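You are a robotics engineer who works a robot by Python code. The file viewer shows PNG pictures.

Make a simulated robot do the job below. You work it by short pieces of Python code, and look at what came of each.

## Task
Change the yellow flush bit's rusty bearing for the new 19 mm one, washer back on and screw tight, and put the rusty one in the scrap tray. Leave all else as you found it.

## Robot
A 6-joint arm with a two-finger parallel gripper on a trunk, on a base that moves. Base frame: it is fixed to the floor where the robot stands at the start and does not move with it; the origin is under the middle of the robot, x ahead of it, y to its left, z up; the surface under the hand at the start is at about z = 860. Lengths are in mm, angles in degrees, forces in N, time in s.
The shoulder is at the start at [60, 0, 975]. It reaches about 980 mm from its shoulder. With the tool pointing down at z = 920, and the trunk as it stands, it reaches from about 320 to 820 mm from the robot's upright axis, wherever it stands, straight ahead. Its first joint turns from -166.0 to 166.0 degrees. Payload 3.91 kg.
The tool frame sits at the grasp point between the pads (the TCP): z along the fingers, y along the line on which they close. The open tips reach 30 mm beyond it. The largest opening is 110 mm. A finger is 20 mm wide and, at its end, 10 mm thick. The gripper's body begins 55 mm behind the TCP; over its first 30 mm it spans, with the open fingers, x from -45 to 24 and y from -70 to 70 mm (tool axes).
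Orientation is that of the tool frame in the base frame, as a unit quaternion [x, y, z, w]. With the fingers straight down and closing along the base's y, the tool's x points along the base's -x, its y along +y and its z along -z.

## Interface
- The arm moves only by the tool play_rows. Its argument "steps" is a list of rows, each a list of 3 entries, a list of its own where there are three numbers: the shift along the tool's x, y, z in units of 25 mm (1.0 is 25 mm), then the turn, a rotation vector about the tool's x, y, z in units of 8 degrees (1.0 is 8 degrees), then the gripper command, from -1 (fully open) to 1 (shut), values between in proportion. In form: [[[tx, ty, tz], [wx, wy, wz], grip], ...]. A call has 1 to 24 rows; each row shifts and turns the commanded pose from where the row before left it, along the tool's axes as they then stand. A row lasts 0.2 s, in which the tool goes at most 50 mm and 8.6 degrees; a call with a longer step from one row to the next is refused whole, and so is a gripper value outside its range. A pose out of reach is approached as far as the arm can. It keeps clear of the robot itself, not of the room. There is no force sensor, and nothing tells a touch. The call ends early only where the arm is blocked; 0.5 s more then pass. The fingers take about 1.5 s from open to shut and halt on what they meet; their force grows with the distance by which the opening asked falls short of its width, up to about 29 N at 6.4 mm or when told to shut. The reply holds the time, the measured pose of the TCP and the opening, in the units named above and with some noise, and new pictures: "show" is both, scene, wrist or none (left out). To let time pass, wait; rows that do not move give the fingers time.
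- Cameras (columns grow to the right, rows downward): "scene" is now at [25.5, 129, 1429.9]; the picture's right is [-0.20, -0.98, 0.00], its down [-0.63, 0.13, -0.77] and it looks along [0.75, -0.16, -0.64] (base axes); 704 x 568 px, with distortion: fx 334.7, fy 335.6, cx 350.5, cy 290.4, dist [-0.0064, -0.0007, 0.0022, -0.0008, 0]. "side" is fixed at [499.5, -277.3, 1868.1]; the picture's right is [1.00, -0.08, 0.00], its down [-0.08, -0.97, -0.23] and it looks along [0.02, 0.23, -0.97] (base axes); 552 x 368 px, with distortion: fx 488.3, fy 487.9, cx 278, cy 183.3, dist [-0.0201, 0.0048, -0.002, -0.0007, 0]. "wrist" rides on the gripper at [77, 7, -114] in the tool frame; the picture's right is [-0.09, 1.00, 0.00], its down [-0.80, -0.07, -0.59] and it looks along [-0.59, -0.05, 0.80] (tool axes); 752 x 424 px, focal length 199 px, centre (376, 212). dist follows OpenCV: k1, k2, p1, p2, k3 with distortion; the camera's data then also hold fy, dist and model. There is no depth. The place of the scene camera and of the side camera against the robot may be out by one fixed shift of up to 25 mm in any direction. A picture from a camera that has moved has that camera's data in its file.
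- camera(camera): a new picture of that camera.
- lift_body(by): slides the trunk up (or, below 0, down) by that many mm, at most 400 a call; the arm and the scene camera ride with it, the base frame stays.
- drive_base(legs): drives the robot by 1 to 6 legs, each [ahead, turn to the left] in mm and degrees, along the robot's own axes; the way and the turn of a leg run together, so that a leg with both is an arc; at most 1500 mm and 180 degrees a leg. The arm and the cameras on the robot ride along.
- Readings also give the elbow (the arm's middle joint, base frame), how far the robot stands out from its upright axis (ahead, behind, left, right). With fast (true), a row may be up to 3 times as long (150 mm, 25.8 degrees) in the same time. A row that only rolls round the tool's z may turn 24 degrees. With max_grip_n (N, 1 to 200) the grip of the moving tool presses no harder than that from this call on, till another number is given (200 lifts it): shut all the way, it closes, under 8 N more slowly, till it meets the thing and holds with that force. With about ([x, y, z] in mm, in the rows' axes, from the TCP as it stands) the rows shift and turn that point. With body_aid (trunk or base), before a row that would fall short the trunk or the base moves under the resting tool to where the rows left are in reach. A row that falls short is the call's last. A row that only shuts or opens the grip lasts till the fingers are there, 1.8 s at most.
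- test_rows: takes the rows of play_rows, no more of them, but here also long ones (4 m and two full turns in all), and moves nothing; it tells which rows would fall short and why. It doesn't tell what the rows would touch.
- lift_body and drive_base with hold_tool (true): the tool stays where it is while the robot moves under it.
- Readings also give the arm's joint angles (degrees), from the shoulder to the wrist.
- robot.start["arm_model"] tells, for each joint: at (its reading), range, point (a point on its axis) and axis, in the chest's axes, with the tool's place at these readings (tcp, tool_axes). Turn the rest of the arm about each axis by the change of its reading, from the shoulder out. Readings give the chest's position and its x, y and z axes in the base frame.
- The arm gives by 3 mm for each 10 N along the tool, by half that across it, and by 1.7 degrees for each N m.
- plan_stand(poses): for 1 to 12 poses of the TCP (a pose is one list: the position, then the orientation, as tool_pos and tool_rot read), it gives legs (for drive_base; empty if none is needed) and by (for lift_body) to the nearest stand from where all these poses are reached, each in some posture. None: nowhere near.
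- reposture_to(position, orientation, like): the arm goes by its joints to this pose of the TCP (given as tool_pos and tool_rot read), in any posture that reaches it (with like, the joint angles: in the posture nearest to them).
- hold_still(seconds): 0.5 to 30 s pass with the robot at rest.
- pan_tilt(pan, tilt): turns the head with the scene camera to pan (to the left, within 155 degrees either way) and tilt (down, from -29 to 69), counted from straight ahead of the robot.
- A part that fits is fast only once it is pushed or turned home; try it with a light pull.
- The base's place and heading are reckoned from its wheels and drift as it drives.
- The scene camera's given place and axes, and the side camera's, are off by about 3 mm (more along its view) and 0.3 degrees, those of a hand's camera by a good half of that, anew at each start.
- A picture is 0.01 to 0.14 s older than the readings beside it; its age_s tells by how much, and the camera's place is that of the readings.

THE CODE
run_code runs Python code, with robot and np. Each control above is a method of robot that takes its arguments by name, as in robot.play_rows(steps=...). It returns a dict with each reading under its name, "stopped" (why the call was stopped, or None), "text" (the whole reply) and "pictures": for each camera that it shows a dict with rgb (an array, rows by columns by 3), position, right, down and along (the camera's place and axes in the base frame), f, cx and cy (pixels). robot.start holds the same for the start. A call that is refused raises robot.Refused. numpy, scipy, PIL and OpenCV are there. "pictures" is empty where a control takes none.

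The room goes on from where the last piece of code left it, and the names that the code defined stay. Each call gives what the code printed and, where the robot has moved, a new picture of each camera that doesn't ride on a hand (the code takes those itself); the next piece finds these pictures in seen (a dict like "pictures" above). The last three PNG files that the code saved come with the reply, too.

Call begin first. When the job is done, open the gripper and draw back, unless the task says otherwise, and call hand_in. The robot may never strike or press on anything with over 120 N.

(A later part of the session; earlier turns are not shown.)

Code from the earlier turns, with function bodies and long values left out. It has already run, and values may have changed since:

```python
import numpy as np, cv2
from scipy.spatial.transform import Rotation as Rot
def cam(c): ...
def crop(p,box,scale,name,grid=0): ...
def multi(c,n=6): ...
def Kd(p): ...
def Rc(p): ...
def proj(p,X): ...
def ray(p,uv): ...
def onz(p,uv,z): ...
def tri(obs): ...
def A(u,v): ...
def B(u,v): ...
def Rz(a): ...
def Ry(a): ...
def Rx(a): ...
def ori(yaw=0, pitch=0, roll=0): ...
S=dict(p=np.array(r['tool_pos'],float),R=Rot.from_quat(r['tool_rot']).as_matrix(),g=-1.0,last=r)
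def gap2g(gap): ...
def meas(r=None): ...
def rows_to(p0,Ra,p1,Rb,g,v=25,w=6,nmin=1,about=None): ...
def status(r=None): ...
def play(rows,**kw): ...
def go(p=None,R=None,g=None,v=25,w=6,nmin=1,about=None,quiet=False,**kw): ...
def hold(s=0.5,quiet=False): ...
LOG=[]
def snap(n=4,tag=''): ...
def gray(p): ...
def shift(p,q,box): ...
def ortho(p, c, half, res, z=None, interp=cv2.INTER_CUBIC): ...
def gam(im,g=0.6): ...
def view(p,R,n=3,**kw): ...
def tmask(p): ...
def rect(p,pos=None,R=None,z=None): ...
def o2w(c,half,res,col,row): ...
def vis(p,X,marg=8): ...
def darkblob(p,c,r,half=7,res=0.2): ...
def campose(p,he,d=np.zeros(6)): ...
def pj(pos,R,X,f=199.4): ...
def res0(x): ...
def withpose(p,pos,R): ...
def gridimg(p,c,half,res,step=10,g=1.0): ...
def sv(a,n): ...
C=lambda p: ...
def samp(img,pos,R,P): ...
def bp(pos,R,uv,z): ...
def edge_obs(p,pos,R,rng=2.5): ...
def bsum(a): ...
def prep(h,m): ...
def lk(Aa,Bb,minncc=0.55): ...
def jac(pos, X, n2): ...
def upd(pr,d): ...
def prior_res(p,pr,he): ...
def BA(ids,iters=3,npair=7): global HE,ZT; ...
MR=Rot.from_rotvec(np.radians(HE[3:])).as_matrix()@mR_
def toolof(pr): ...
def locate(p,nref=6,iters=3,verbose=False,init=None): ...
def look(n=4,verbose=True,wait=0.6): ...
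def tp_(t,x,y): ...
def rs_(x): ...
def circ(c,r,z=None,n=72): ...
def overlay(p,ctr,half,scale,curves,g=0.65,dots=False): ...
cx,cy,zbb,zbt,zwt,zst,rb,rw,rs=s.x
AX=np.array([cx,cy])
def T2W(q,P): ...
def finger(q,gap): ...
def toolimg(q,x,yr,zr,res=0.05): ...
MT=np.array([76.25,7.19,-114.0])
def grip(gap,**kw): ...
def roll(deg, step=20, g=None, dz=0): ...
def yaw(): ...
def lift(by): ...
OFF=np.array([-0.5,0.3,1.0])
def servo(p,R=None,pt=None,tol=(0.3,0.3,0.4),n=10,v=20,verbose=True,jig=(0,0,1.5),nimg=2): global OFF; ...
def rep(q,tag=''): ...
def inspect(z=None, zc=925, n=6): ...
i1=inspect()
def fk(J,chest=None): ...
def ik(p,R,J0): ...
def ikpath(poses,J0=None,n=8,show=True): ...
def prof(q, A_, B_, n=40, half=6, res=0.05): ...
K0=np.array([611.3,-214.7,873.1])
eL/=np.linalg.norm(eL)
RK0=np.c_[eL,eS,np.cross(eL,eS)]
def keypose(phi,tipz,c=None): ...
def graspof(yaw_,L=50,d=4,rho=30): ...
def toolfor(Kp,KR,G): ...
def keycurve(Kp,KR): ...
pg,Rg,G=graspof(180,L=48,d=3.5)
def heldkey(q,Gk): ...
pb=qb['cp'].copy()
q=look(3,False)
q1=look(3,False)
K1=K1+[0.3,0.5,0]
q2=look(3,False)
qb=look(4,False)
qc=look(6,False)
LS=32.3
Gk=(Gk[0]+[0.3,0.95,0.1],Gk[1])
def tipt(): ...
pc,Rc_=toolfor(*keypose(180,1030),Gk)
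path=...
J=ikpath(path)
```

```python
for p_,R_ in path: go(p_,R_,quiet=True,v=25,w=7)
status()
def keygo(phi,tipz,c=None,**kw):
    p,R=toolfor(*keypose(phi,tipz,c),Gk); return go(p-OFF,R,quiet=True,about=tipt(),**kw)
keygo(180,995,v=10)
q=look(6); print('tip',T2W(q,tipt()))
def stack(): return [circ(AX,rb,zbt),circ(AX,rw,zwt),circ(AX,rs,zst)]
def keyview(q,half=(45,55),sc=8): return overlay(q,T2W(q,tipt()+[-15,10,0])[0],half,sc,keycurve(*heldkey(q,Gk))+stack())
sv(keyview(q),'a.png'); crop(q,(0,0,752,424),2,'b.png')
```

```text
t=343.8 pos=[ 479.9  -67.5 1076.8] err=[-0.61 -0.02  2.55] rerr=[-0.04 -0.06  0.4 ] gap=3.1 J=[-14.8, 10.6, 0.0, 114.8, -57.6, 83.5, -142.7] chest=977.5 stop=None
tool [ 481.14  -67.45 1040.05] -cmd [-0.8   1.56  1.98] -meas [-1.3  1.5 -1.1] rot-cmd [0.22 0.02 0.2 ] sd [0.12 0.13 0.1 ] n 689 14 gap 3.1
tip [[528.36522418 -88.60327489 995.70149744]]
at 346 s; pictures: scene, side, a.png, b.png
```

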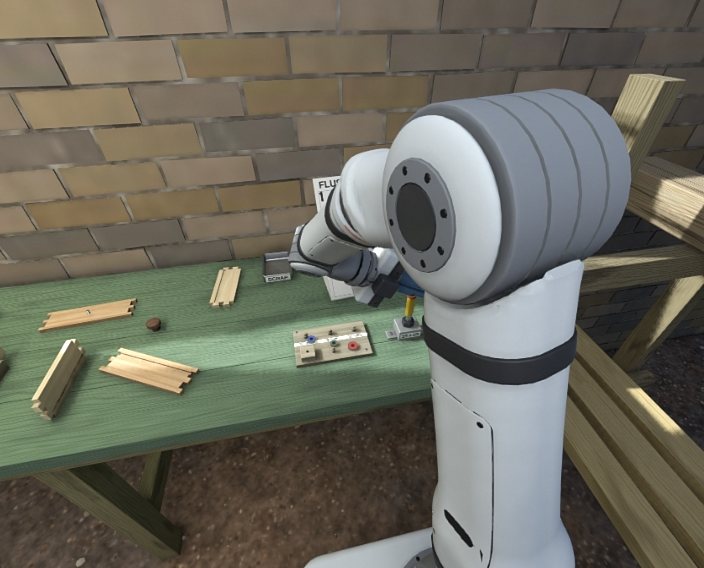

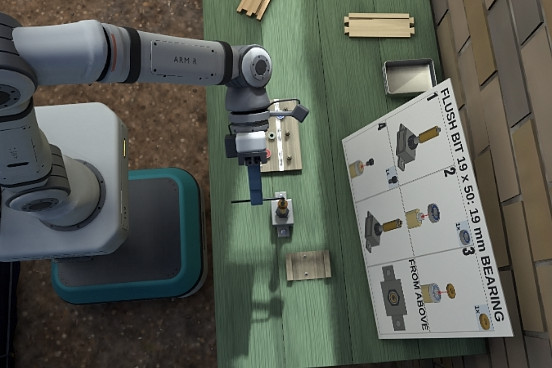

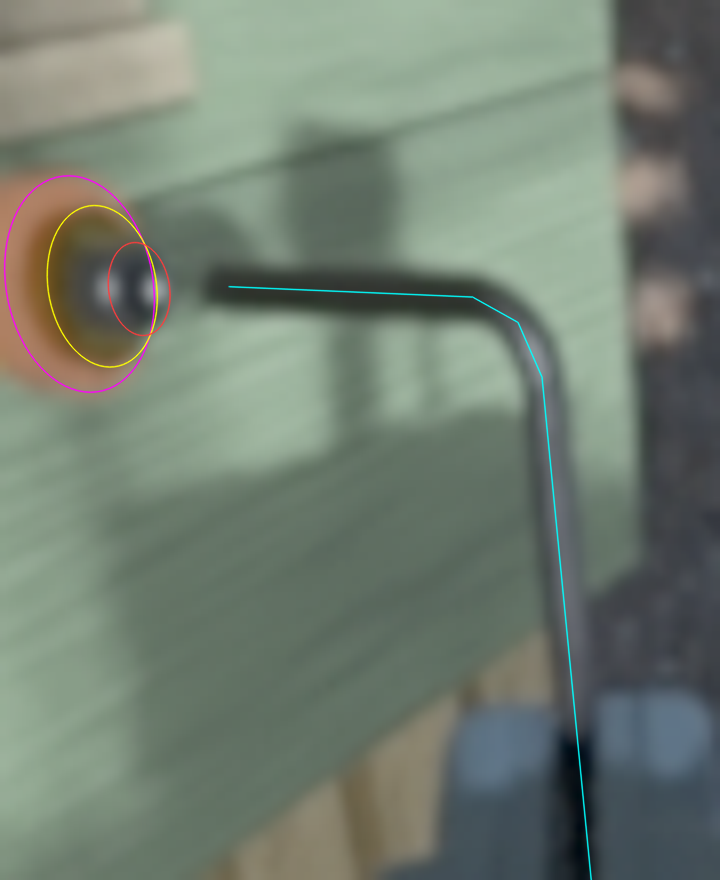

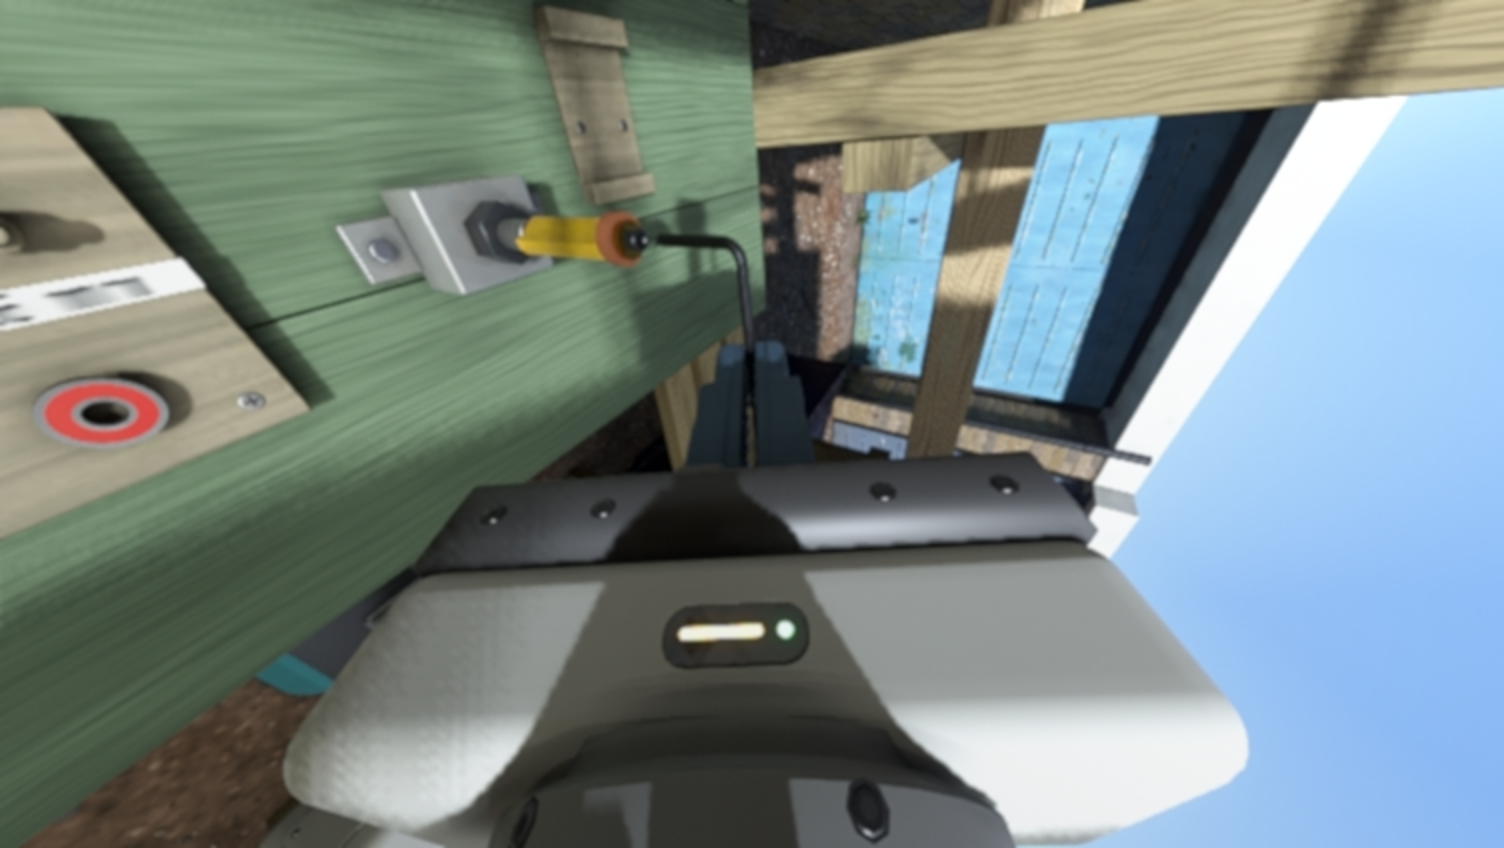

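```python
LS=33.0
Rk180=toolfor(*keypose(180,990),Gk)[1]
q=servo([AX[0],AX[1],986.0],Rk180,pt=tipt(),tol=(0.2,0.2,0.6),n=14,v=4)
tl=[keyview(q,(40,25),8)]
for i in range(5):
    go(S['p']+[0,0,-1.5],quiet=True); q=look(3,False); t=T2W(q,tipt())[0]; tc=S['p']+S['R']@tipt()+OFF
    print((t-[AX[0],AX[1],0]).round(2),'lag',(t-tc).round(2),'gap',q['gap'],np.degrees(Rot.from_matrix(q['tR']@q['cR'].T).as_rotvec()).round(2)); tl.append(keyview(q,(40,25),8))
    if t[2]-tc[2]>1.2: break
while len(tl)%2: tl.append(tl[-1]*0)
sv(np.vstack([np.hstack(tl[i:i+2]) for i in range(0,len(tl),2)]),'a.png')
```

```text
servo 13 err [-0.41  0.34 -0.42] off [-0.78  1.82  2.42] rot [ 0.23 -0.    0.18] sd [0.12 0.13 0.1 ] gap 3.1
[ -0.32   0.12 984.77] lag [-0.14 -0.15  0.22] gap 3.1 [ 0.22 -0.14  0.15]
[ -0.3    0.3  984.36] lag [-0.13  0.03  1.31] gap 3.1 [-0.07 -0.4   0.14]
at 365 s; pictures: scene, side, a.png
```

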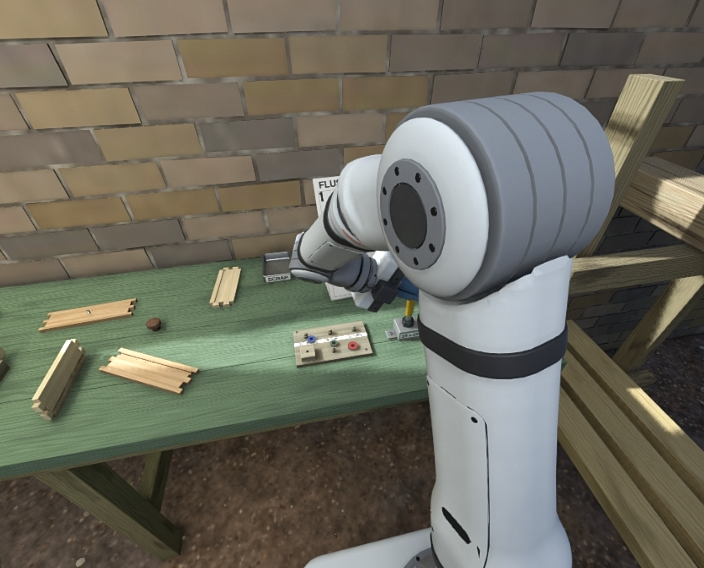

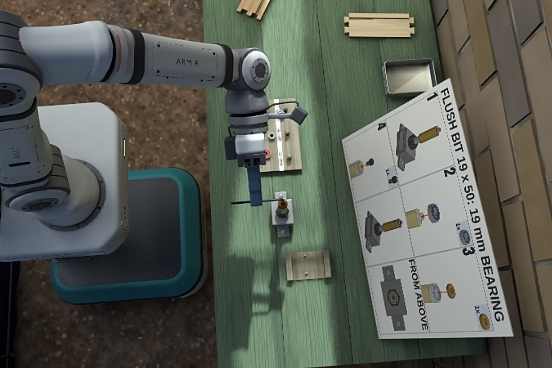

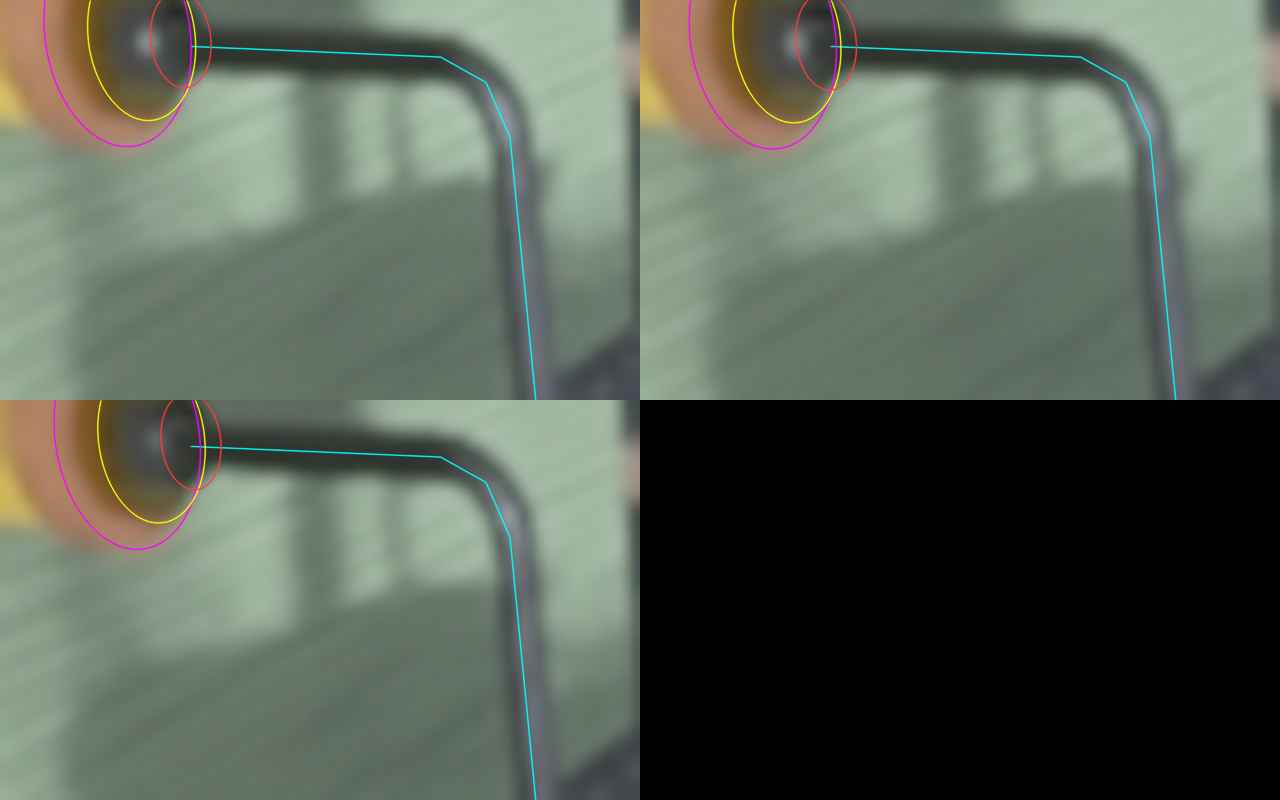

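```python
KS=dict(phi=180.,c=(S['p']+S['R']@tipt()).copy())   # commanded tip
def kmove(phi=None,c=None,w=3,v=4):
    if phi is not None: KS['phi']=phi
    if c is not None: KS['c']=np.array(c,float)
    R=toolfor(*keypose(KS['phi'],0),Gk)[1]; go(KS['c']-R@tipt(),R,about=tipt(),quiet=True,w=w,v=v)
def krep(n=2,tag=''):
    q=look(n,False,0.5); t=T2W(q,tipt())[0]
    print(tag,f"phi {KS['phi']:.1f} tip",(t-[AX[0],AX[1],0]).round(2),'-cmd',(t-KS['c']).round(2),'gap',q['gap'],'rot',np.degrees(Rot.from_matrix(q['tR']@q['cR'].T).as_rotvec()).round(2)); q['tip']=t; return q
def kv2(q,half=(32,22),sc=8): return overlay(q,np.r_[AX,995],half,sc,[keycurve(*heldkey(q,Gk))[0],circ(AX,4.2,zst,24)],g=0.5,dots=False)
def sheet(tl,n,name='a.png'):
    tl=list(tl)
    while len(tl)%n: tl.append(tl[-1]*0)
    sv(np.vstack([np.hstack(tl[i:i+n]) for i in range(0,len(tl),n)]),name)
tl=[]
for ph in (183,186,183,180,177,174,180):
    kmove(ph); q=krep(); tl.append(kv2(q))
    if q['tip'][2]<983.4: break
sheet(tl,3)
```

```text
phi 183.0 tip [  0.32   0.3  984.2 ] -cmd [-0.29  1.85  3.57] gap 3.1 rot [-0.23 -0.38  0.1 ]
 phi 186.0 tip [ -0.19   0.55 984.4 ] -cmd [-0.8   2.1   3.77] gap 3.1 rot [ 0.03 -0.36  0.1 ]
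 phi 183.0 tip [ -0.51   1.1  984.36] -cmd [-1.12  2.64  3.73] gap 3.1 rot [-0.05 -0.36  0.12]
 phi 180.0 tip [  0.11   0.79 984.19] -cmd [-0.5   2.34  3.56] gap 3.1 rot [-0.14 -0.14  0.16]
 phi 177.0 tip [  0.53   0.6  984.25] -cmd [-0.08  2.15  3.62] gap 3.1 rot [ 0.16 -0.01  0.29]
 phi 174.0 tip [  0.33   0.45 984.13] -cmd [-0.28  2.    3.5 ] gap 3.1 rot [-0.01 -0.46  0.3 ]
 phi 180.0 tip [  0.16  -0.09 984.12] -cmd [-0.45  1.46  3.49] gap 3.1 rot [-0.08 -0.16  0.15]
at 372 s; pictures: scene, side, a.png
```

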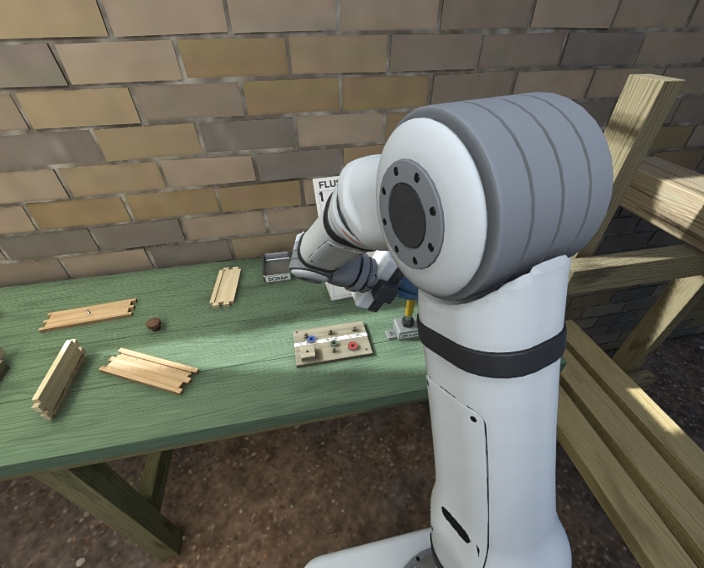

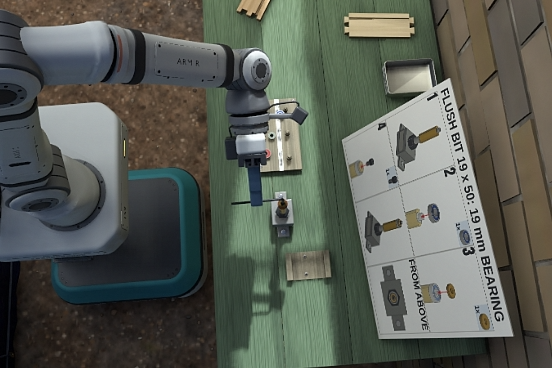

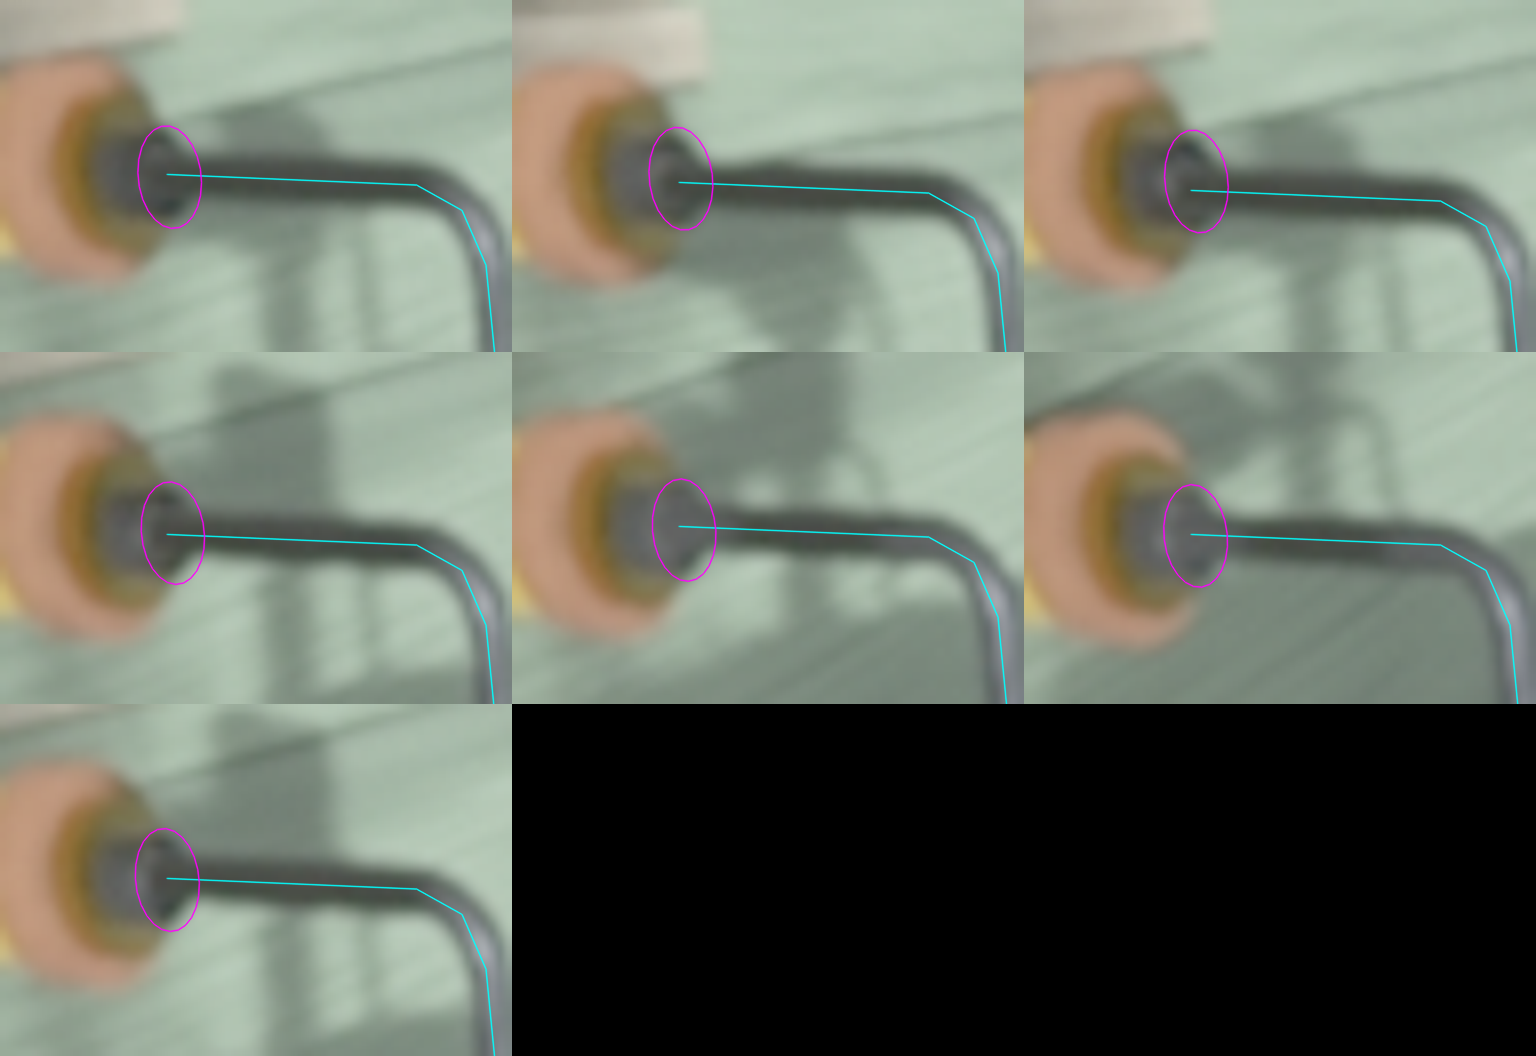

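```python
c0=KS['c'].copy(); tl=[]
for dx,dy in ((0,-1.2),(0,-2.2),(1.0,-1.4),(-1.0,-1.4),(-1.0,-0.2),(1.0,-0.2),(0,1.0)):
    kmove(180,c0+[dx,dy,-0.3]); q=krep(); tl.append(kv2(q))
    if q['tip'][2]<983.3: break
sheet(tl,3)
```

```text
phi 180.0 tip [  0.23  -0.72 983.78] -cmd [-0.38  2.03  3.45] gap 3.1 rot [-0.13 -0.26  0.22]
 phi 180.0 tip [  0.08  -1.76 983.75] -cmd [-0.53  1.99  3.42] gap 3.1 rot [-0.06 -0.23  0.27]
 phi 180.0 tip [  0.43  -1.   983.6 ] -cmd [-1.18  1.95  3.27] gap 3.1 rot [-0.24 -0.22  0.11]
 phi 180.0 tip [  0.42  -0.93 983.54] -cmd [0.81 2.02 3.21] gap 3.1 rot [-0.2  -0.33  0.18]
 phi 180.0 tip [ -0.21   0.06 983.56] -cmd [0.18 1.81 3.23] gap 3.1 rot [-0.17 -0.16  0.15]
 phi 180.0 tip [  0.15  -0.08 983.66] -cmd [-1.46  1.67  3.33] gap 3.1 rot [-0.11 -0.08  0.13]
 phi 180.0 tip [  0.23   1.18 983.69] -cmd [-0.38  1.73  3.36] gap 3.1 rot [-0.13 -0.09  0.08]
at 379 s; pictures: scene, side, a.png
```

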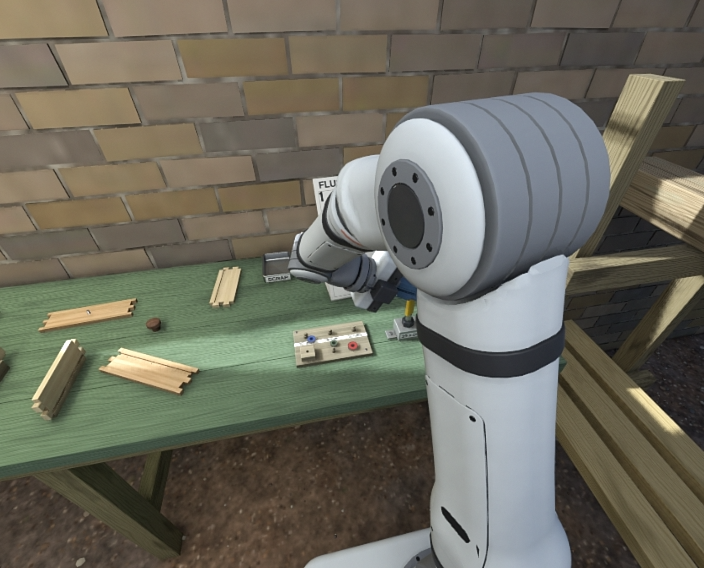

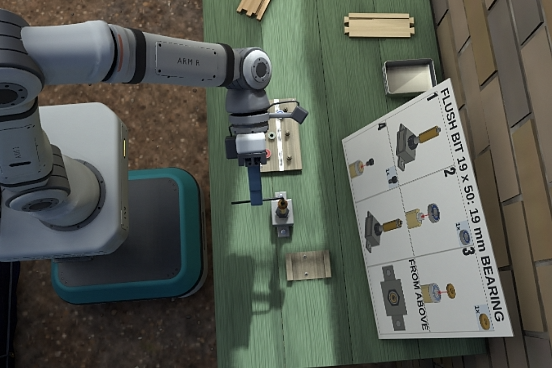

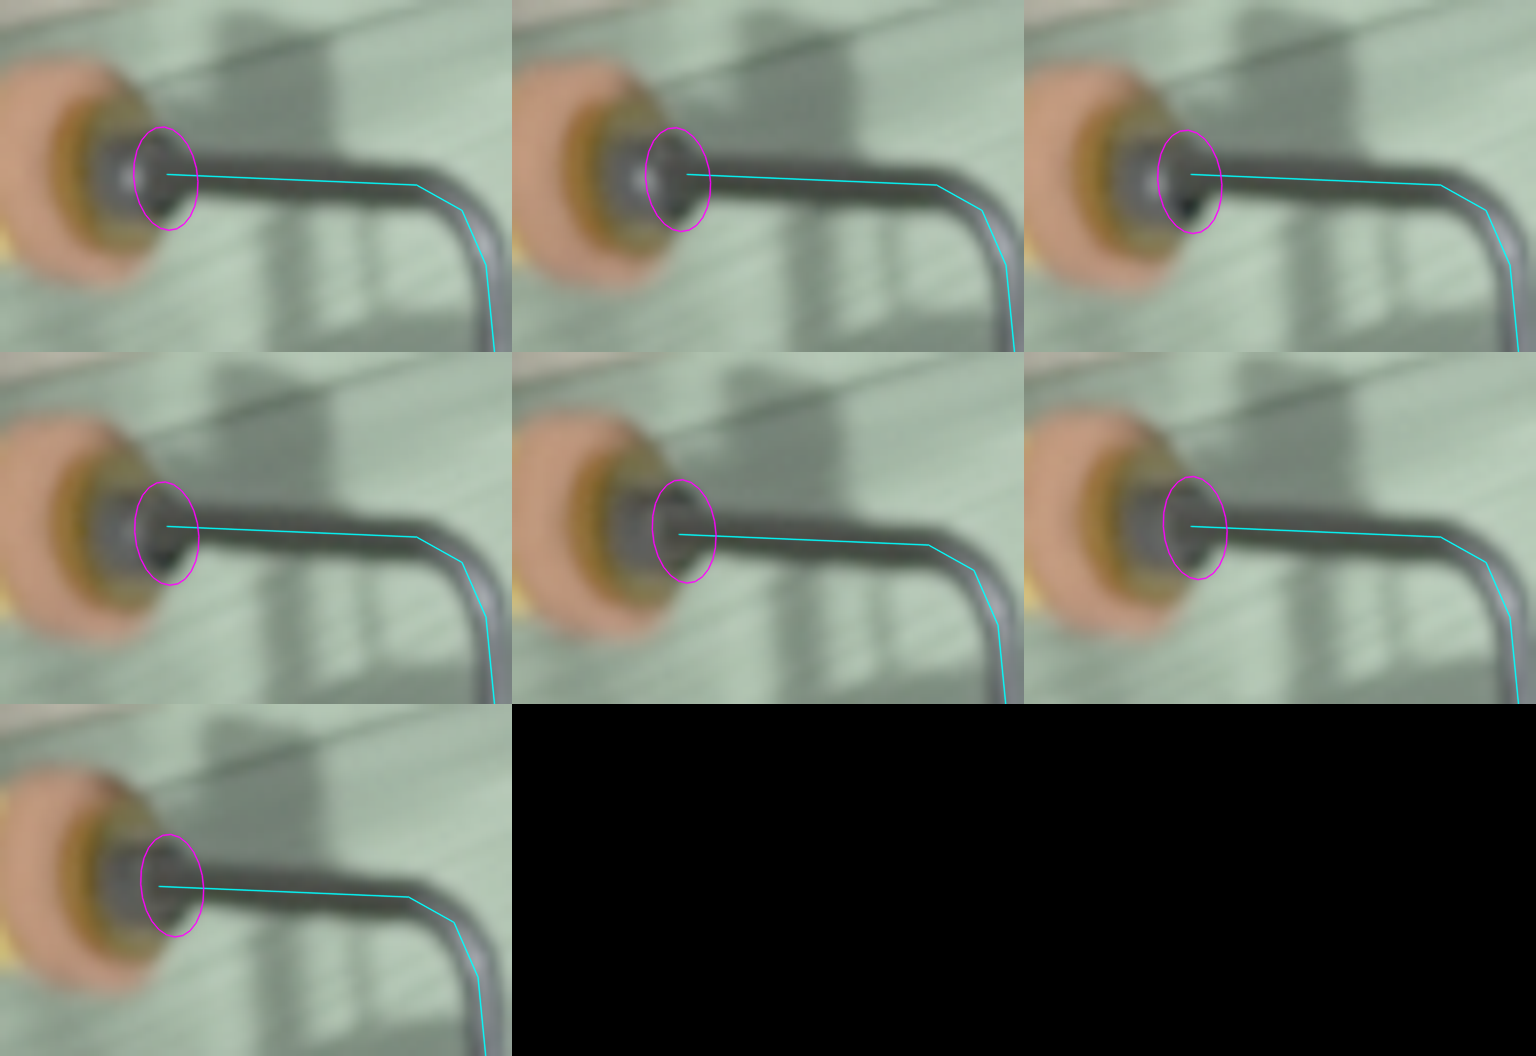

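```python
def keyoff(q):
    # sideways offsets (mm, across the sight line) of the key's arms from the in-hand model
    Kp,KR=heldkey(q,Gk); out=[]
    for a,b in (([10,0,0],[18,0,0]),([24,0,0],[32,0,0]),([0,9,0],[0,15,0]),([0,17,0],[0,23,0])):
        ts,pr,v,w=prof(q,Kp+KR@np.array(a,float),Kp+KR@np.array(b,float),half=7)
        c=pr[:,1]-pr[:,2]; c=cv2.GaussianBlur(c[None].astype(np.float32),(0,0),4)[0]; d=np.gradient(c)
        l=ts[30:140][d[30:140].argmin()]; r_=ts[140:250][d[140:250].argmax()]; out.append(round(float(l+r_)/2,2))
    return out
for p_ in LOG[-26:-14:4]:
    p_=dict(p_); p_['tp']=np.zeros(3);p_['tR']=np.eye(3); print('ref',keyoff(withpose(p_,MT,MR)))
tl=[]
for dz in (-0.3,-1.6,-2.9,-4.2):
    kmove(180,c0+[0,-0.4,dz]); q=krep(3); print('   ',keyoff(q)); tl.append(kv2(q))
    if q['tip'][2]-KS['c'][2]>5.0: break
sheet(tl,2)
```

```text
ref [0.32, 0.42, 0.1, 0.02]
ref [0.32, 0.2, -0.1, -0.08]
ref [0.47, 0.2, 0.15, 0.02]
 phi 180.0 tip [  0.13   0.7  983.46] -cmd [-0.48  2.65  3.13] gap 3.1 rot [-0.2  -0.27  0.21]
    [0.52, 0.35, 0.07, 0.02]
 phi 180.0 tip [  0.09   0.07 983.34] -cmd [-0.52  2.02  4.31] gap 3.1 rot [-0.18 -0.33  0.26]
    [0.47, 0.45, 0.35, -0.0]
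 phi 180.0 tip [  0.01   0.01 983.05] -cmd [-0.6   1.96  5.32] gap 3.1 rot [-0.29 -0.43  0.15]
    [0.65, 0.47, 0.1, -0.5]
at 381 s; pictures: scene, side, a.png
```

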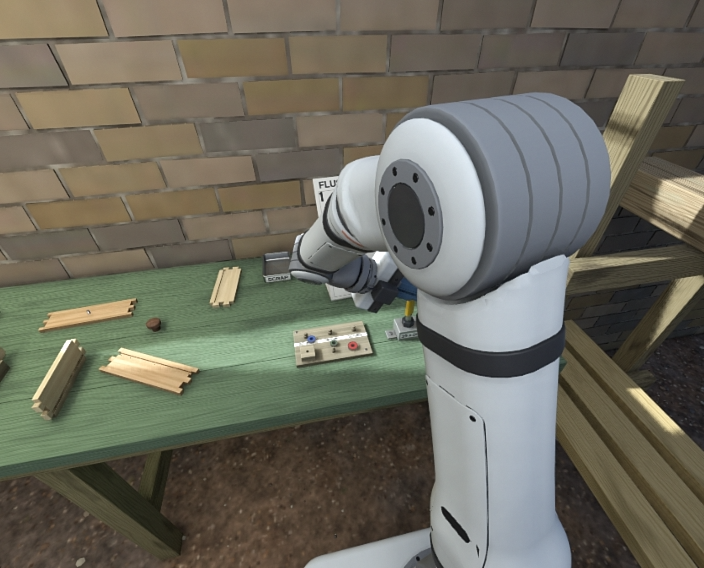

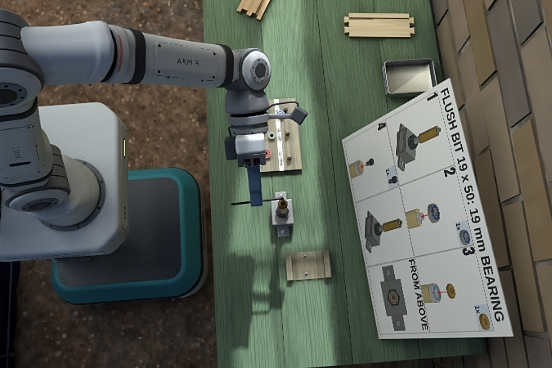

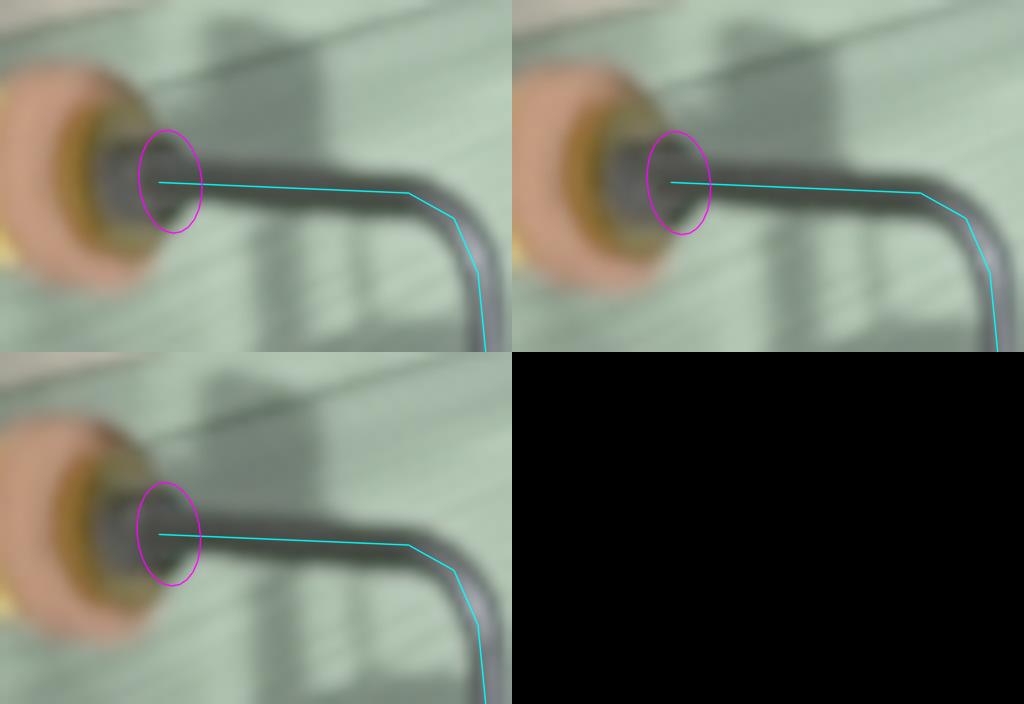

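```python
def phi_of(q):
    KR=q['tR']@Gk[1]; return np.degrees(np.arctan2(KR[1,0],KR[0,0]))%360
tl=[]
kmove(180,c0+[0,-0.3,-1.8])
for ph in (183,186,190,194,198,202,206,210):
    kmove(ph); q=krep(2); print('   ',keyoff(q)); tl.append(kv2(q))
    if q['tip'][2]<982.2 or np.hypot(*(q['tip']-KS['c']-OFF)[:2])>2.2: break
sheet(tl,3)
```

```text
phi 183.0 tip [  0.31   0.18 983.17] -cmd [-0.3   2.03  4.33] gap 3.1 rot [-0.29 -0.62  0.18]
    [0.4, 0.45, 0.15, -1.83]
 phi 186.0 tip [  0.09  -0.02 983.1 ] -cmd [-0.52  1.83  4.27] gap 3.1 rot [ 0.19 -0.63  0.11]
    [0.5, 0.32, 0.47, -0.25]
 phi 190.0 tip [  0.18   0.17 983.08] -cmd [-0.43  2.02  4.25] gap 3.1 rot [ 0.18 -0.64  0.22]
    [0.42, 0.25, 0.35, 0.15]
 phi 194.0 tip [  0.03   0.04 982.98] -cmd [-0.58  1.89  4.15] gap 3.1 rot [ 0.22 -0.59  0.02]
    [0.52, 0.2, 0.37, 0.05]
 phi 198.0 tip [  0.04   0.36 982.77] -cmd [-0.57  2.2   3.94] gap 3.1 rot [ 0.08 -0.5   0.04]
    [0.42, 0.3, 0.35, -0.0]
 phi 202.0 tip [ -0.13   0.48 982.77] -cmd [-0.75  2.33  3.94] gap 3.1 rot [ 0.29 -0.6  -0.  ]
    [0.47, 0.37, 0.17, -0.18]
 phi 206.0 tip [ -0.13   0.45 982.76] -cmd [-0.74  2.3   3.93] gap 3.1 rot [ 0.33 -0.64  0.22]
    [0.42, 0.35, 0.42, -0.2]
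 phi 210.0 tip [ -0.74   0.44 982.58] -cmd [-1.35  2.29  3.75] gap 3.1 rot [ 0.2  -0.38 -0.03]
    [0.57, 0.3, 0.12, -0.2]
at 392 s; pictures: scene, side, a.png
```

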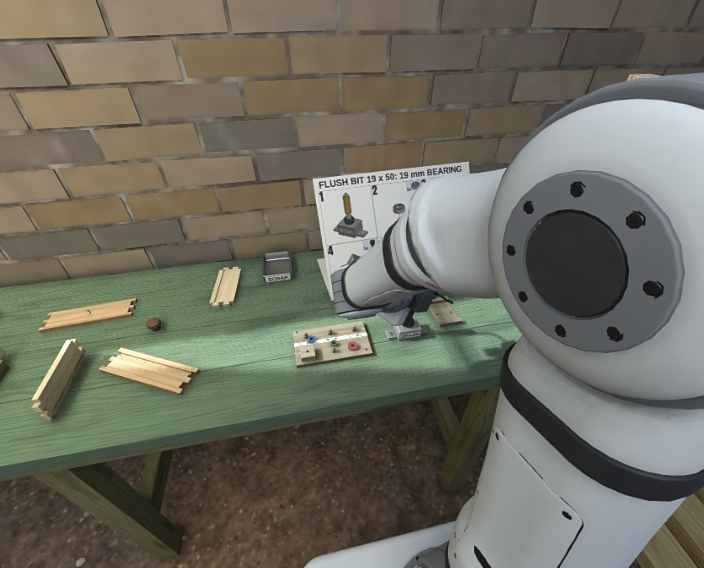

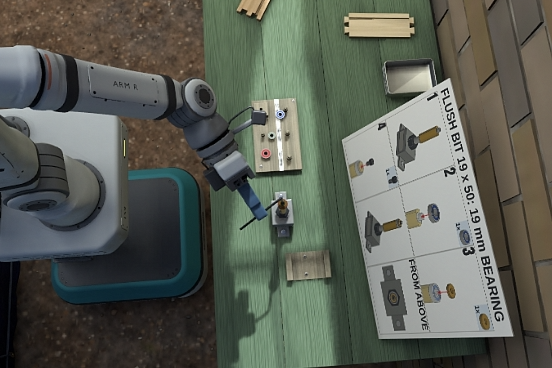

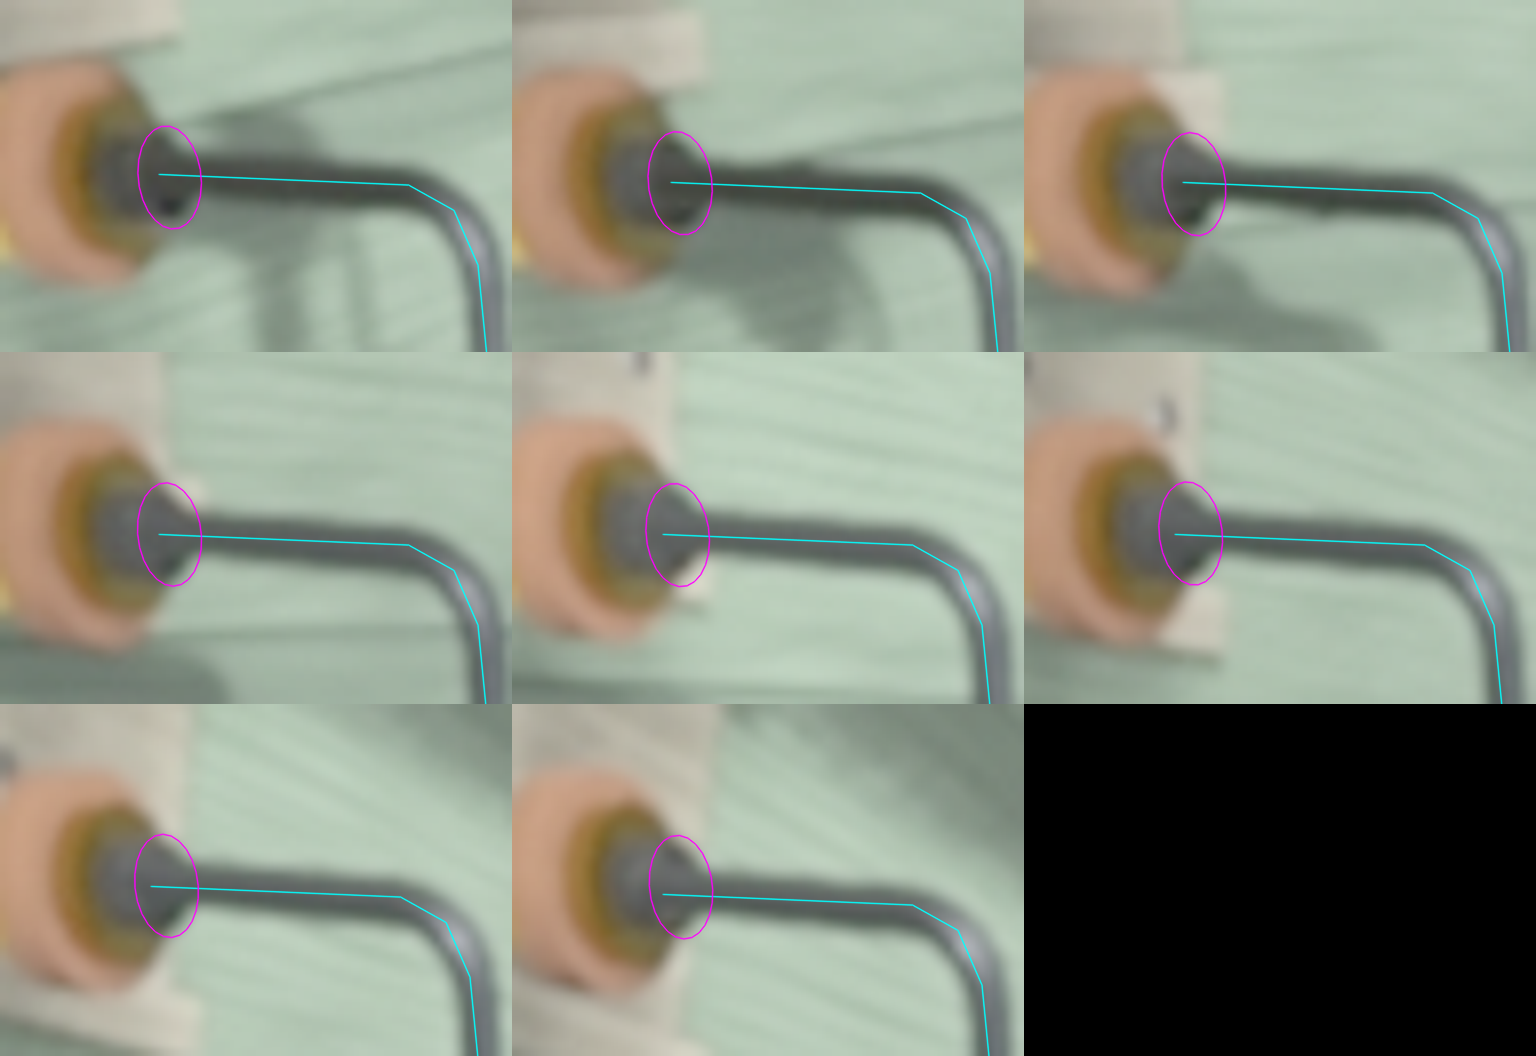

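```python
tl=[]
kmove(210,c0+[0.2,-0.3,-2.9]); q=krep(2); print('   ',keyoff(q),q['J'])
for ph in (214,218,222,226,230,234):
    kmove(ph); q=krep(2); print('   ',keyoff(q),q['J']); tl.append(kv2(q))
    if np.hypot(*(q['tip']-KS['c']-OFF)[:2])>2.5: break
sheet(tl,3)
```

```text
phi 210.0 tip [ -0.75   0.39 982.58] -cmd [-1.56  2.24  4.85] gap 3.1 rot [ 0.2  -0.38 -0.04]
    [0.45, 0.17, 0.2, -0.0] [ -10.3    2.1    0.   135.   -81.4   55.6 -140.5]
 phi 214.0 tip [ -0.98   0.88 982.34] -cmd [-1.79  2.72  4.61] gap 3.2 rot [ 0.18 -0.59 -0.07]
    [0.6, 0.4, 0.15, -0.25] [  -9.     0.7    0.   136.9  -85.5   52.  -140.2]
 phi 218.0 tip [ -0.71   1.11 982.46] -cmd [-1.52  2.96  4.73] gap 3.1 rot [ 0.37 -0.3   0.07]
    [0.47, 0.22, 0.35, -0.3] [  -7.2   -0.8    0.   138.3  -89.3   47.9 -140.9]
 phi 222.0 tip [ -0.3    1.39 982.2 ] -cmd [-1.11  3.24  4.46] gap 3.2 rot [ 0.37 -0.4  -0.33]
    [0.65, 0.32, 0.3, -0.3] [  -5.4   -1.9    0.   139.7  -93.9   44.3 -140. ]
 phi 226.0 tip [  0.34   0.77 982.24] -cmd [-0.47  2.62  4.51] gap 3.1 rot [ 0.38 -0.25  0.01]
    [0.25, 0.32, 0.35, 0.07] [  -3.    -3.1    0.   140.9  -99.4   39.8 -139.5]
 phi 230.0 tip [ -0.24   1.02 982.3 ] -cmd [-1.05  2.87  4.57] gap 3.1 rot [ 0.29 -0.3   0.22]
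    [0.5, 0.27, 0.37, -0.3] [  -0.6   -4.2    0.   142.1 -105.7   35.6 -137.8]
 phi 234.0 tip [ -0.46   1.41 982.32] -cmd [-1.27  3.26  4.59] gap 3.1 rot [ 0.3  -0.19 -0.04]
    [0.42, 0.27, 0.15, -0.2] [   2.    -5.     0.   142.9 -112.2   31.5 -135.5]
at 400 s; pictures: scene, side, a.png
```

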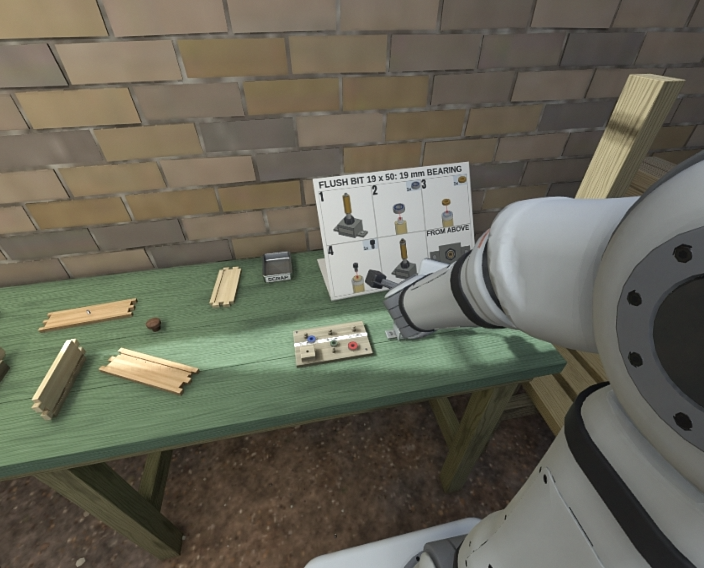

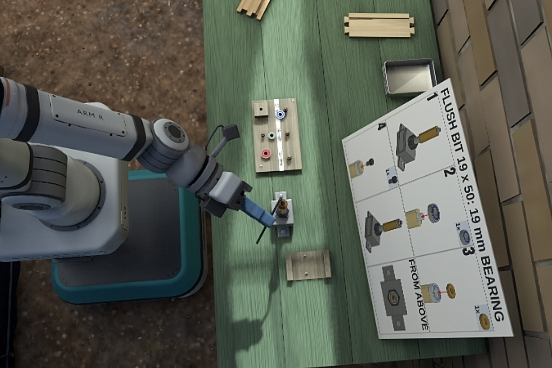

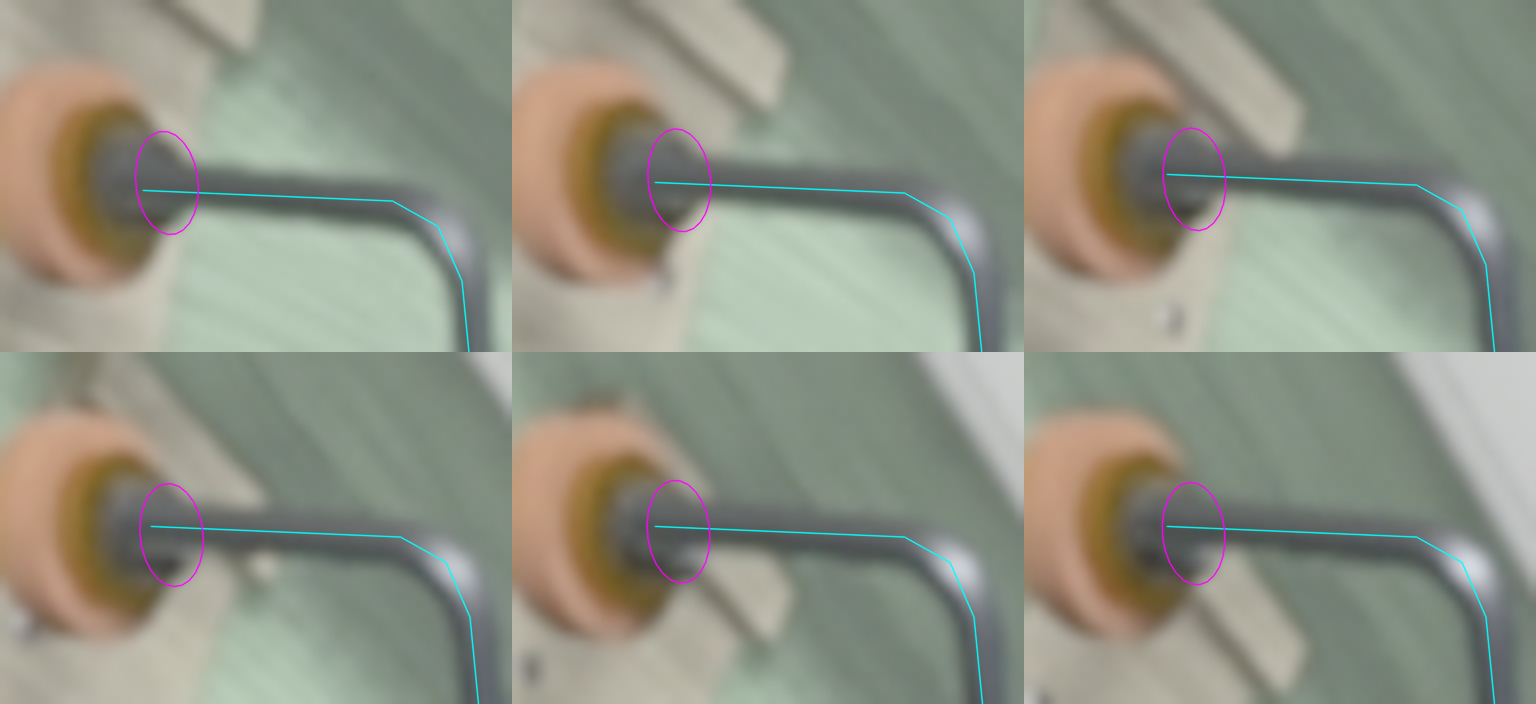

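```python
kmove(c=KS['c']+[0,0,4],v=2); q=krep(2,'unload')
kmove(c=KS['c']+[0,0,8],v=3); qup=krep(4,'up'); print(keyoff(qup))
sv(keyview(qup),'b.png')
kmove(c=KS['c']+[0,0,45],v=15); kmove(180,w=6,v=20)
def tilt2up():
    for p_,R_ in ([480,-90,1090],Rz(-30)@Rx(-15)@ori(180)),([480,-100,1090],ori(90)),([560,-92,1080],ori(0)): go(p_,R_,quiet=True,w=7)
def up2tilt():
    for p_,R_ in ([520,-92,1090],ori(0)),([480,-100,1090],ori(90)),([480,-90,1090],Rz(-30)@Rx(-15)@ori(180)),toolfor(*keypose(180,1030),Gk): go(p_,R_,quiet=True,w=7)
tilt2up(); go([602,-92,1060],quiet=True); go([602,-92,945],quiet=True,v=15); i2=look(8)
sv(np.hstack([gridimg(o,[cx,cy,zst],6,0.02,2,0.5) for o in (i1,i2)]),'a.png')
```

```text
unload phi 234.0 tip [ -0.39   0.76 983.37] -cmd [-1.2   2.61  1.64] gap 3.1 rot [ 0.11  0.32 -0.06]
up phi 234.0 tip [ -0.44   0.84 990.52] -cmd [-1.25  2.69  0.79] gap 3.1 rot [ 0.09  0.3  -0.06]
[0.07, 0.15, 0.47, 0.05]
tool [600.41 -89.76 945.95] -cmd [-1.59  2.24  0.95] -meas [-0.8  0.3 -0.6] rot-cmd [0.3  0.36 0.27] sd [0.09 0.1  0.07] n 1154 21 gap 3.1
at 416 s; pictures: scene, side, b.png, a.png
```

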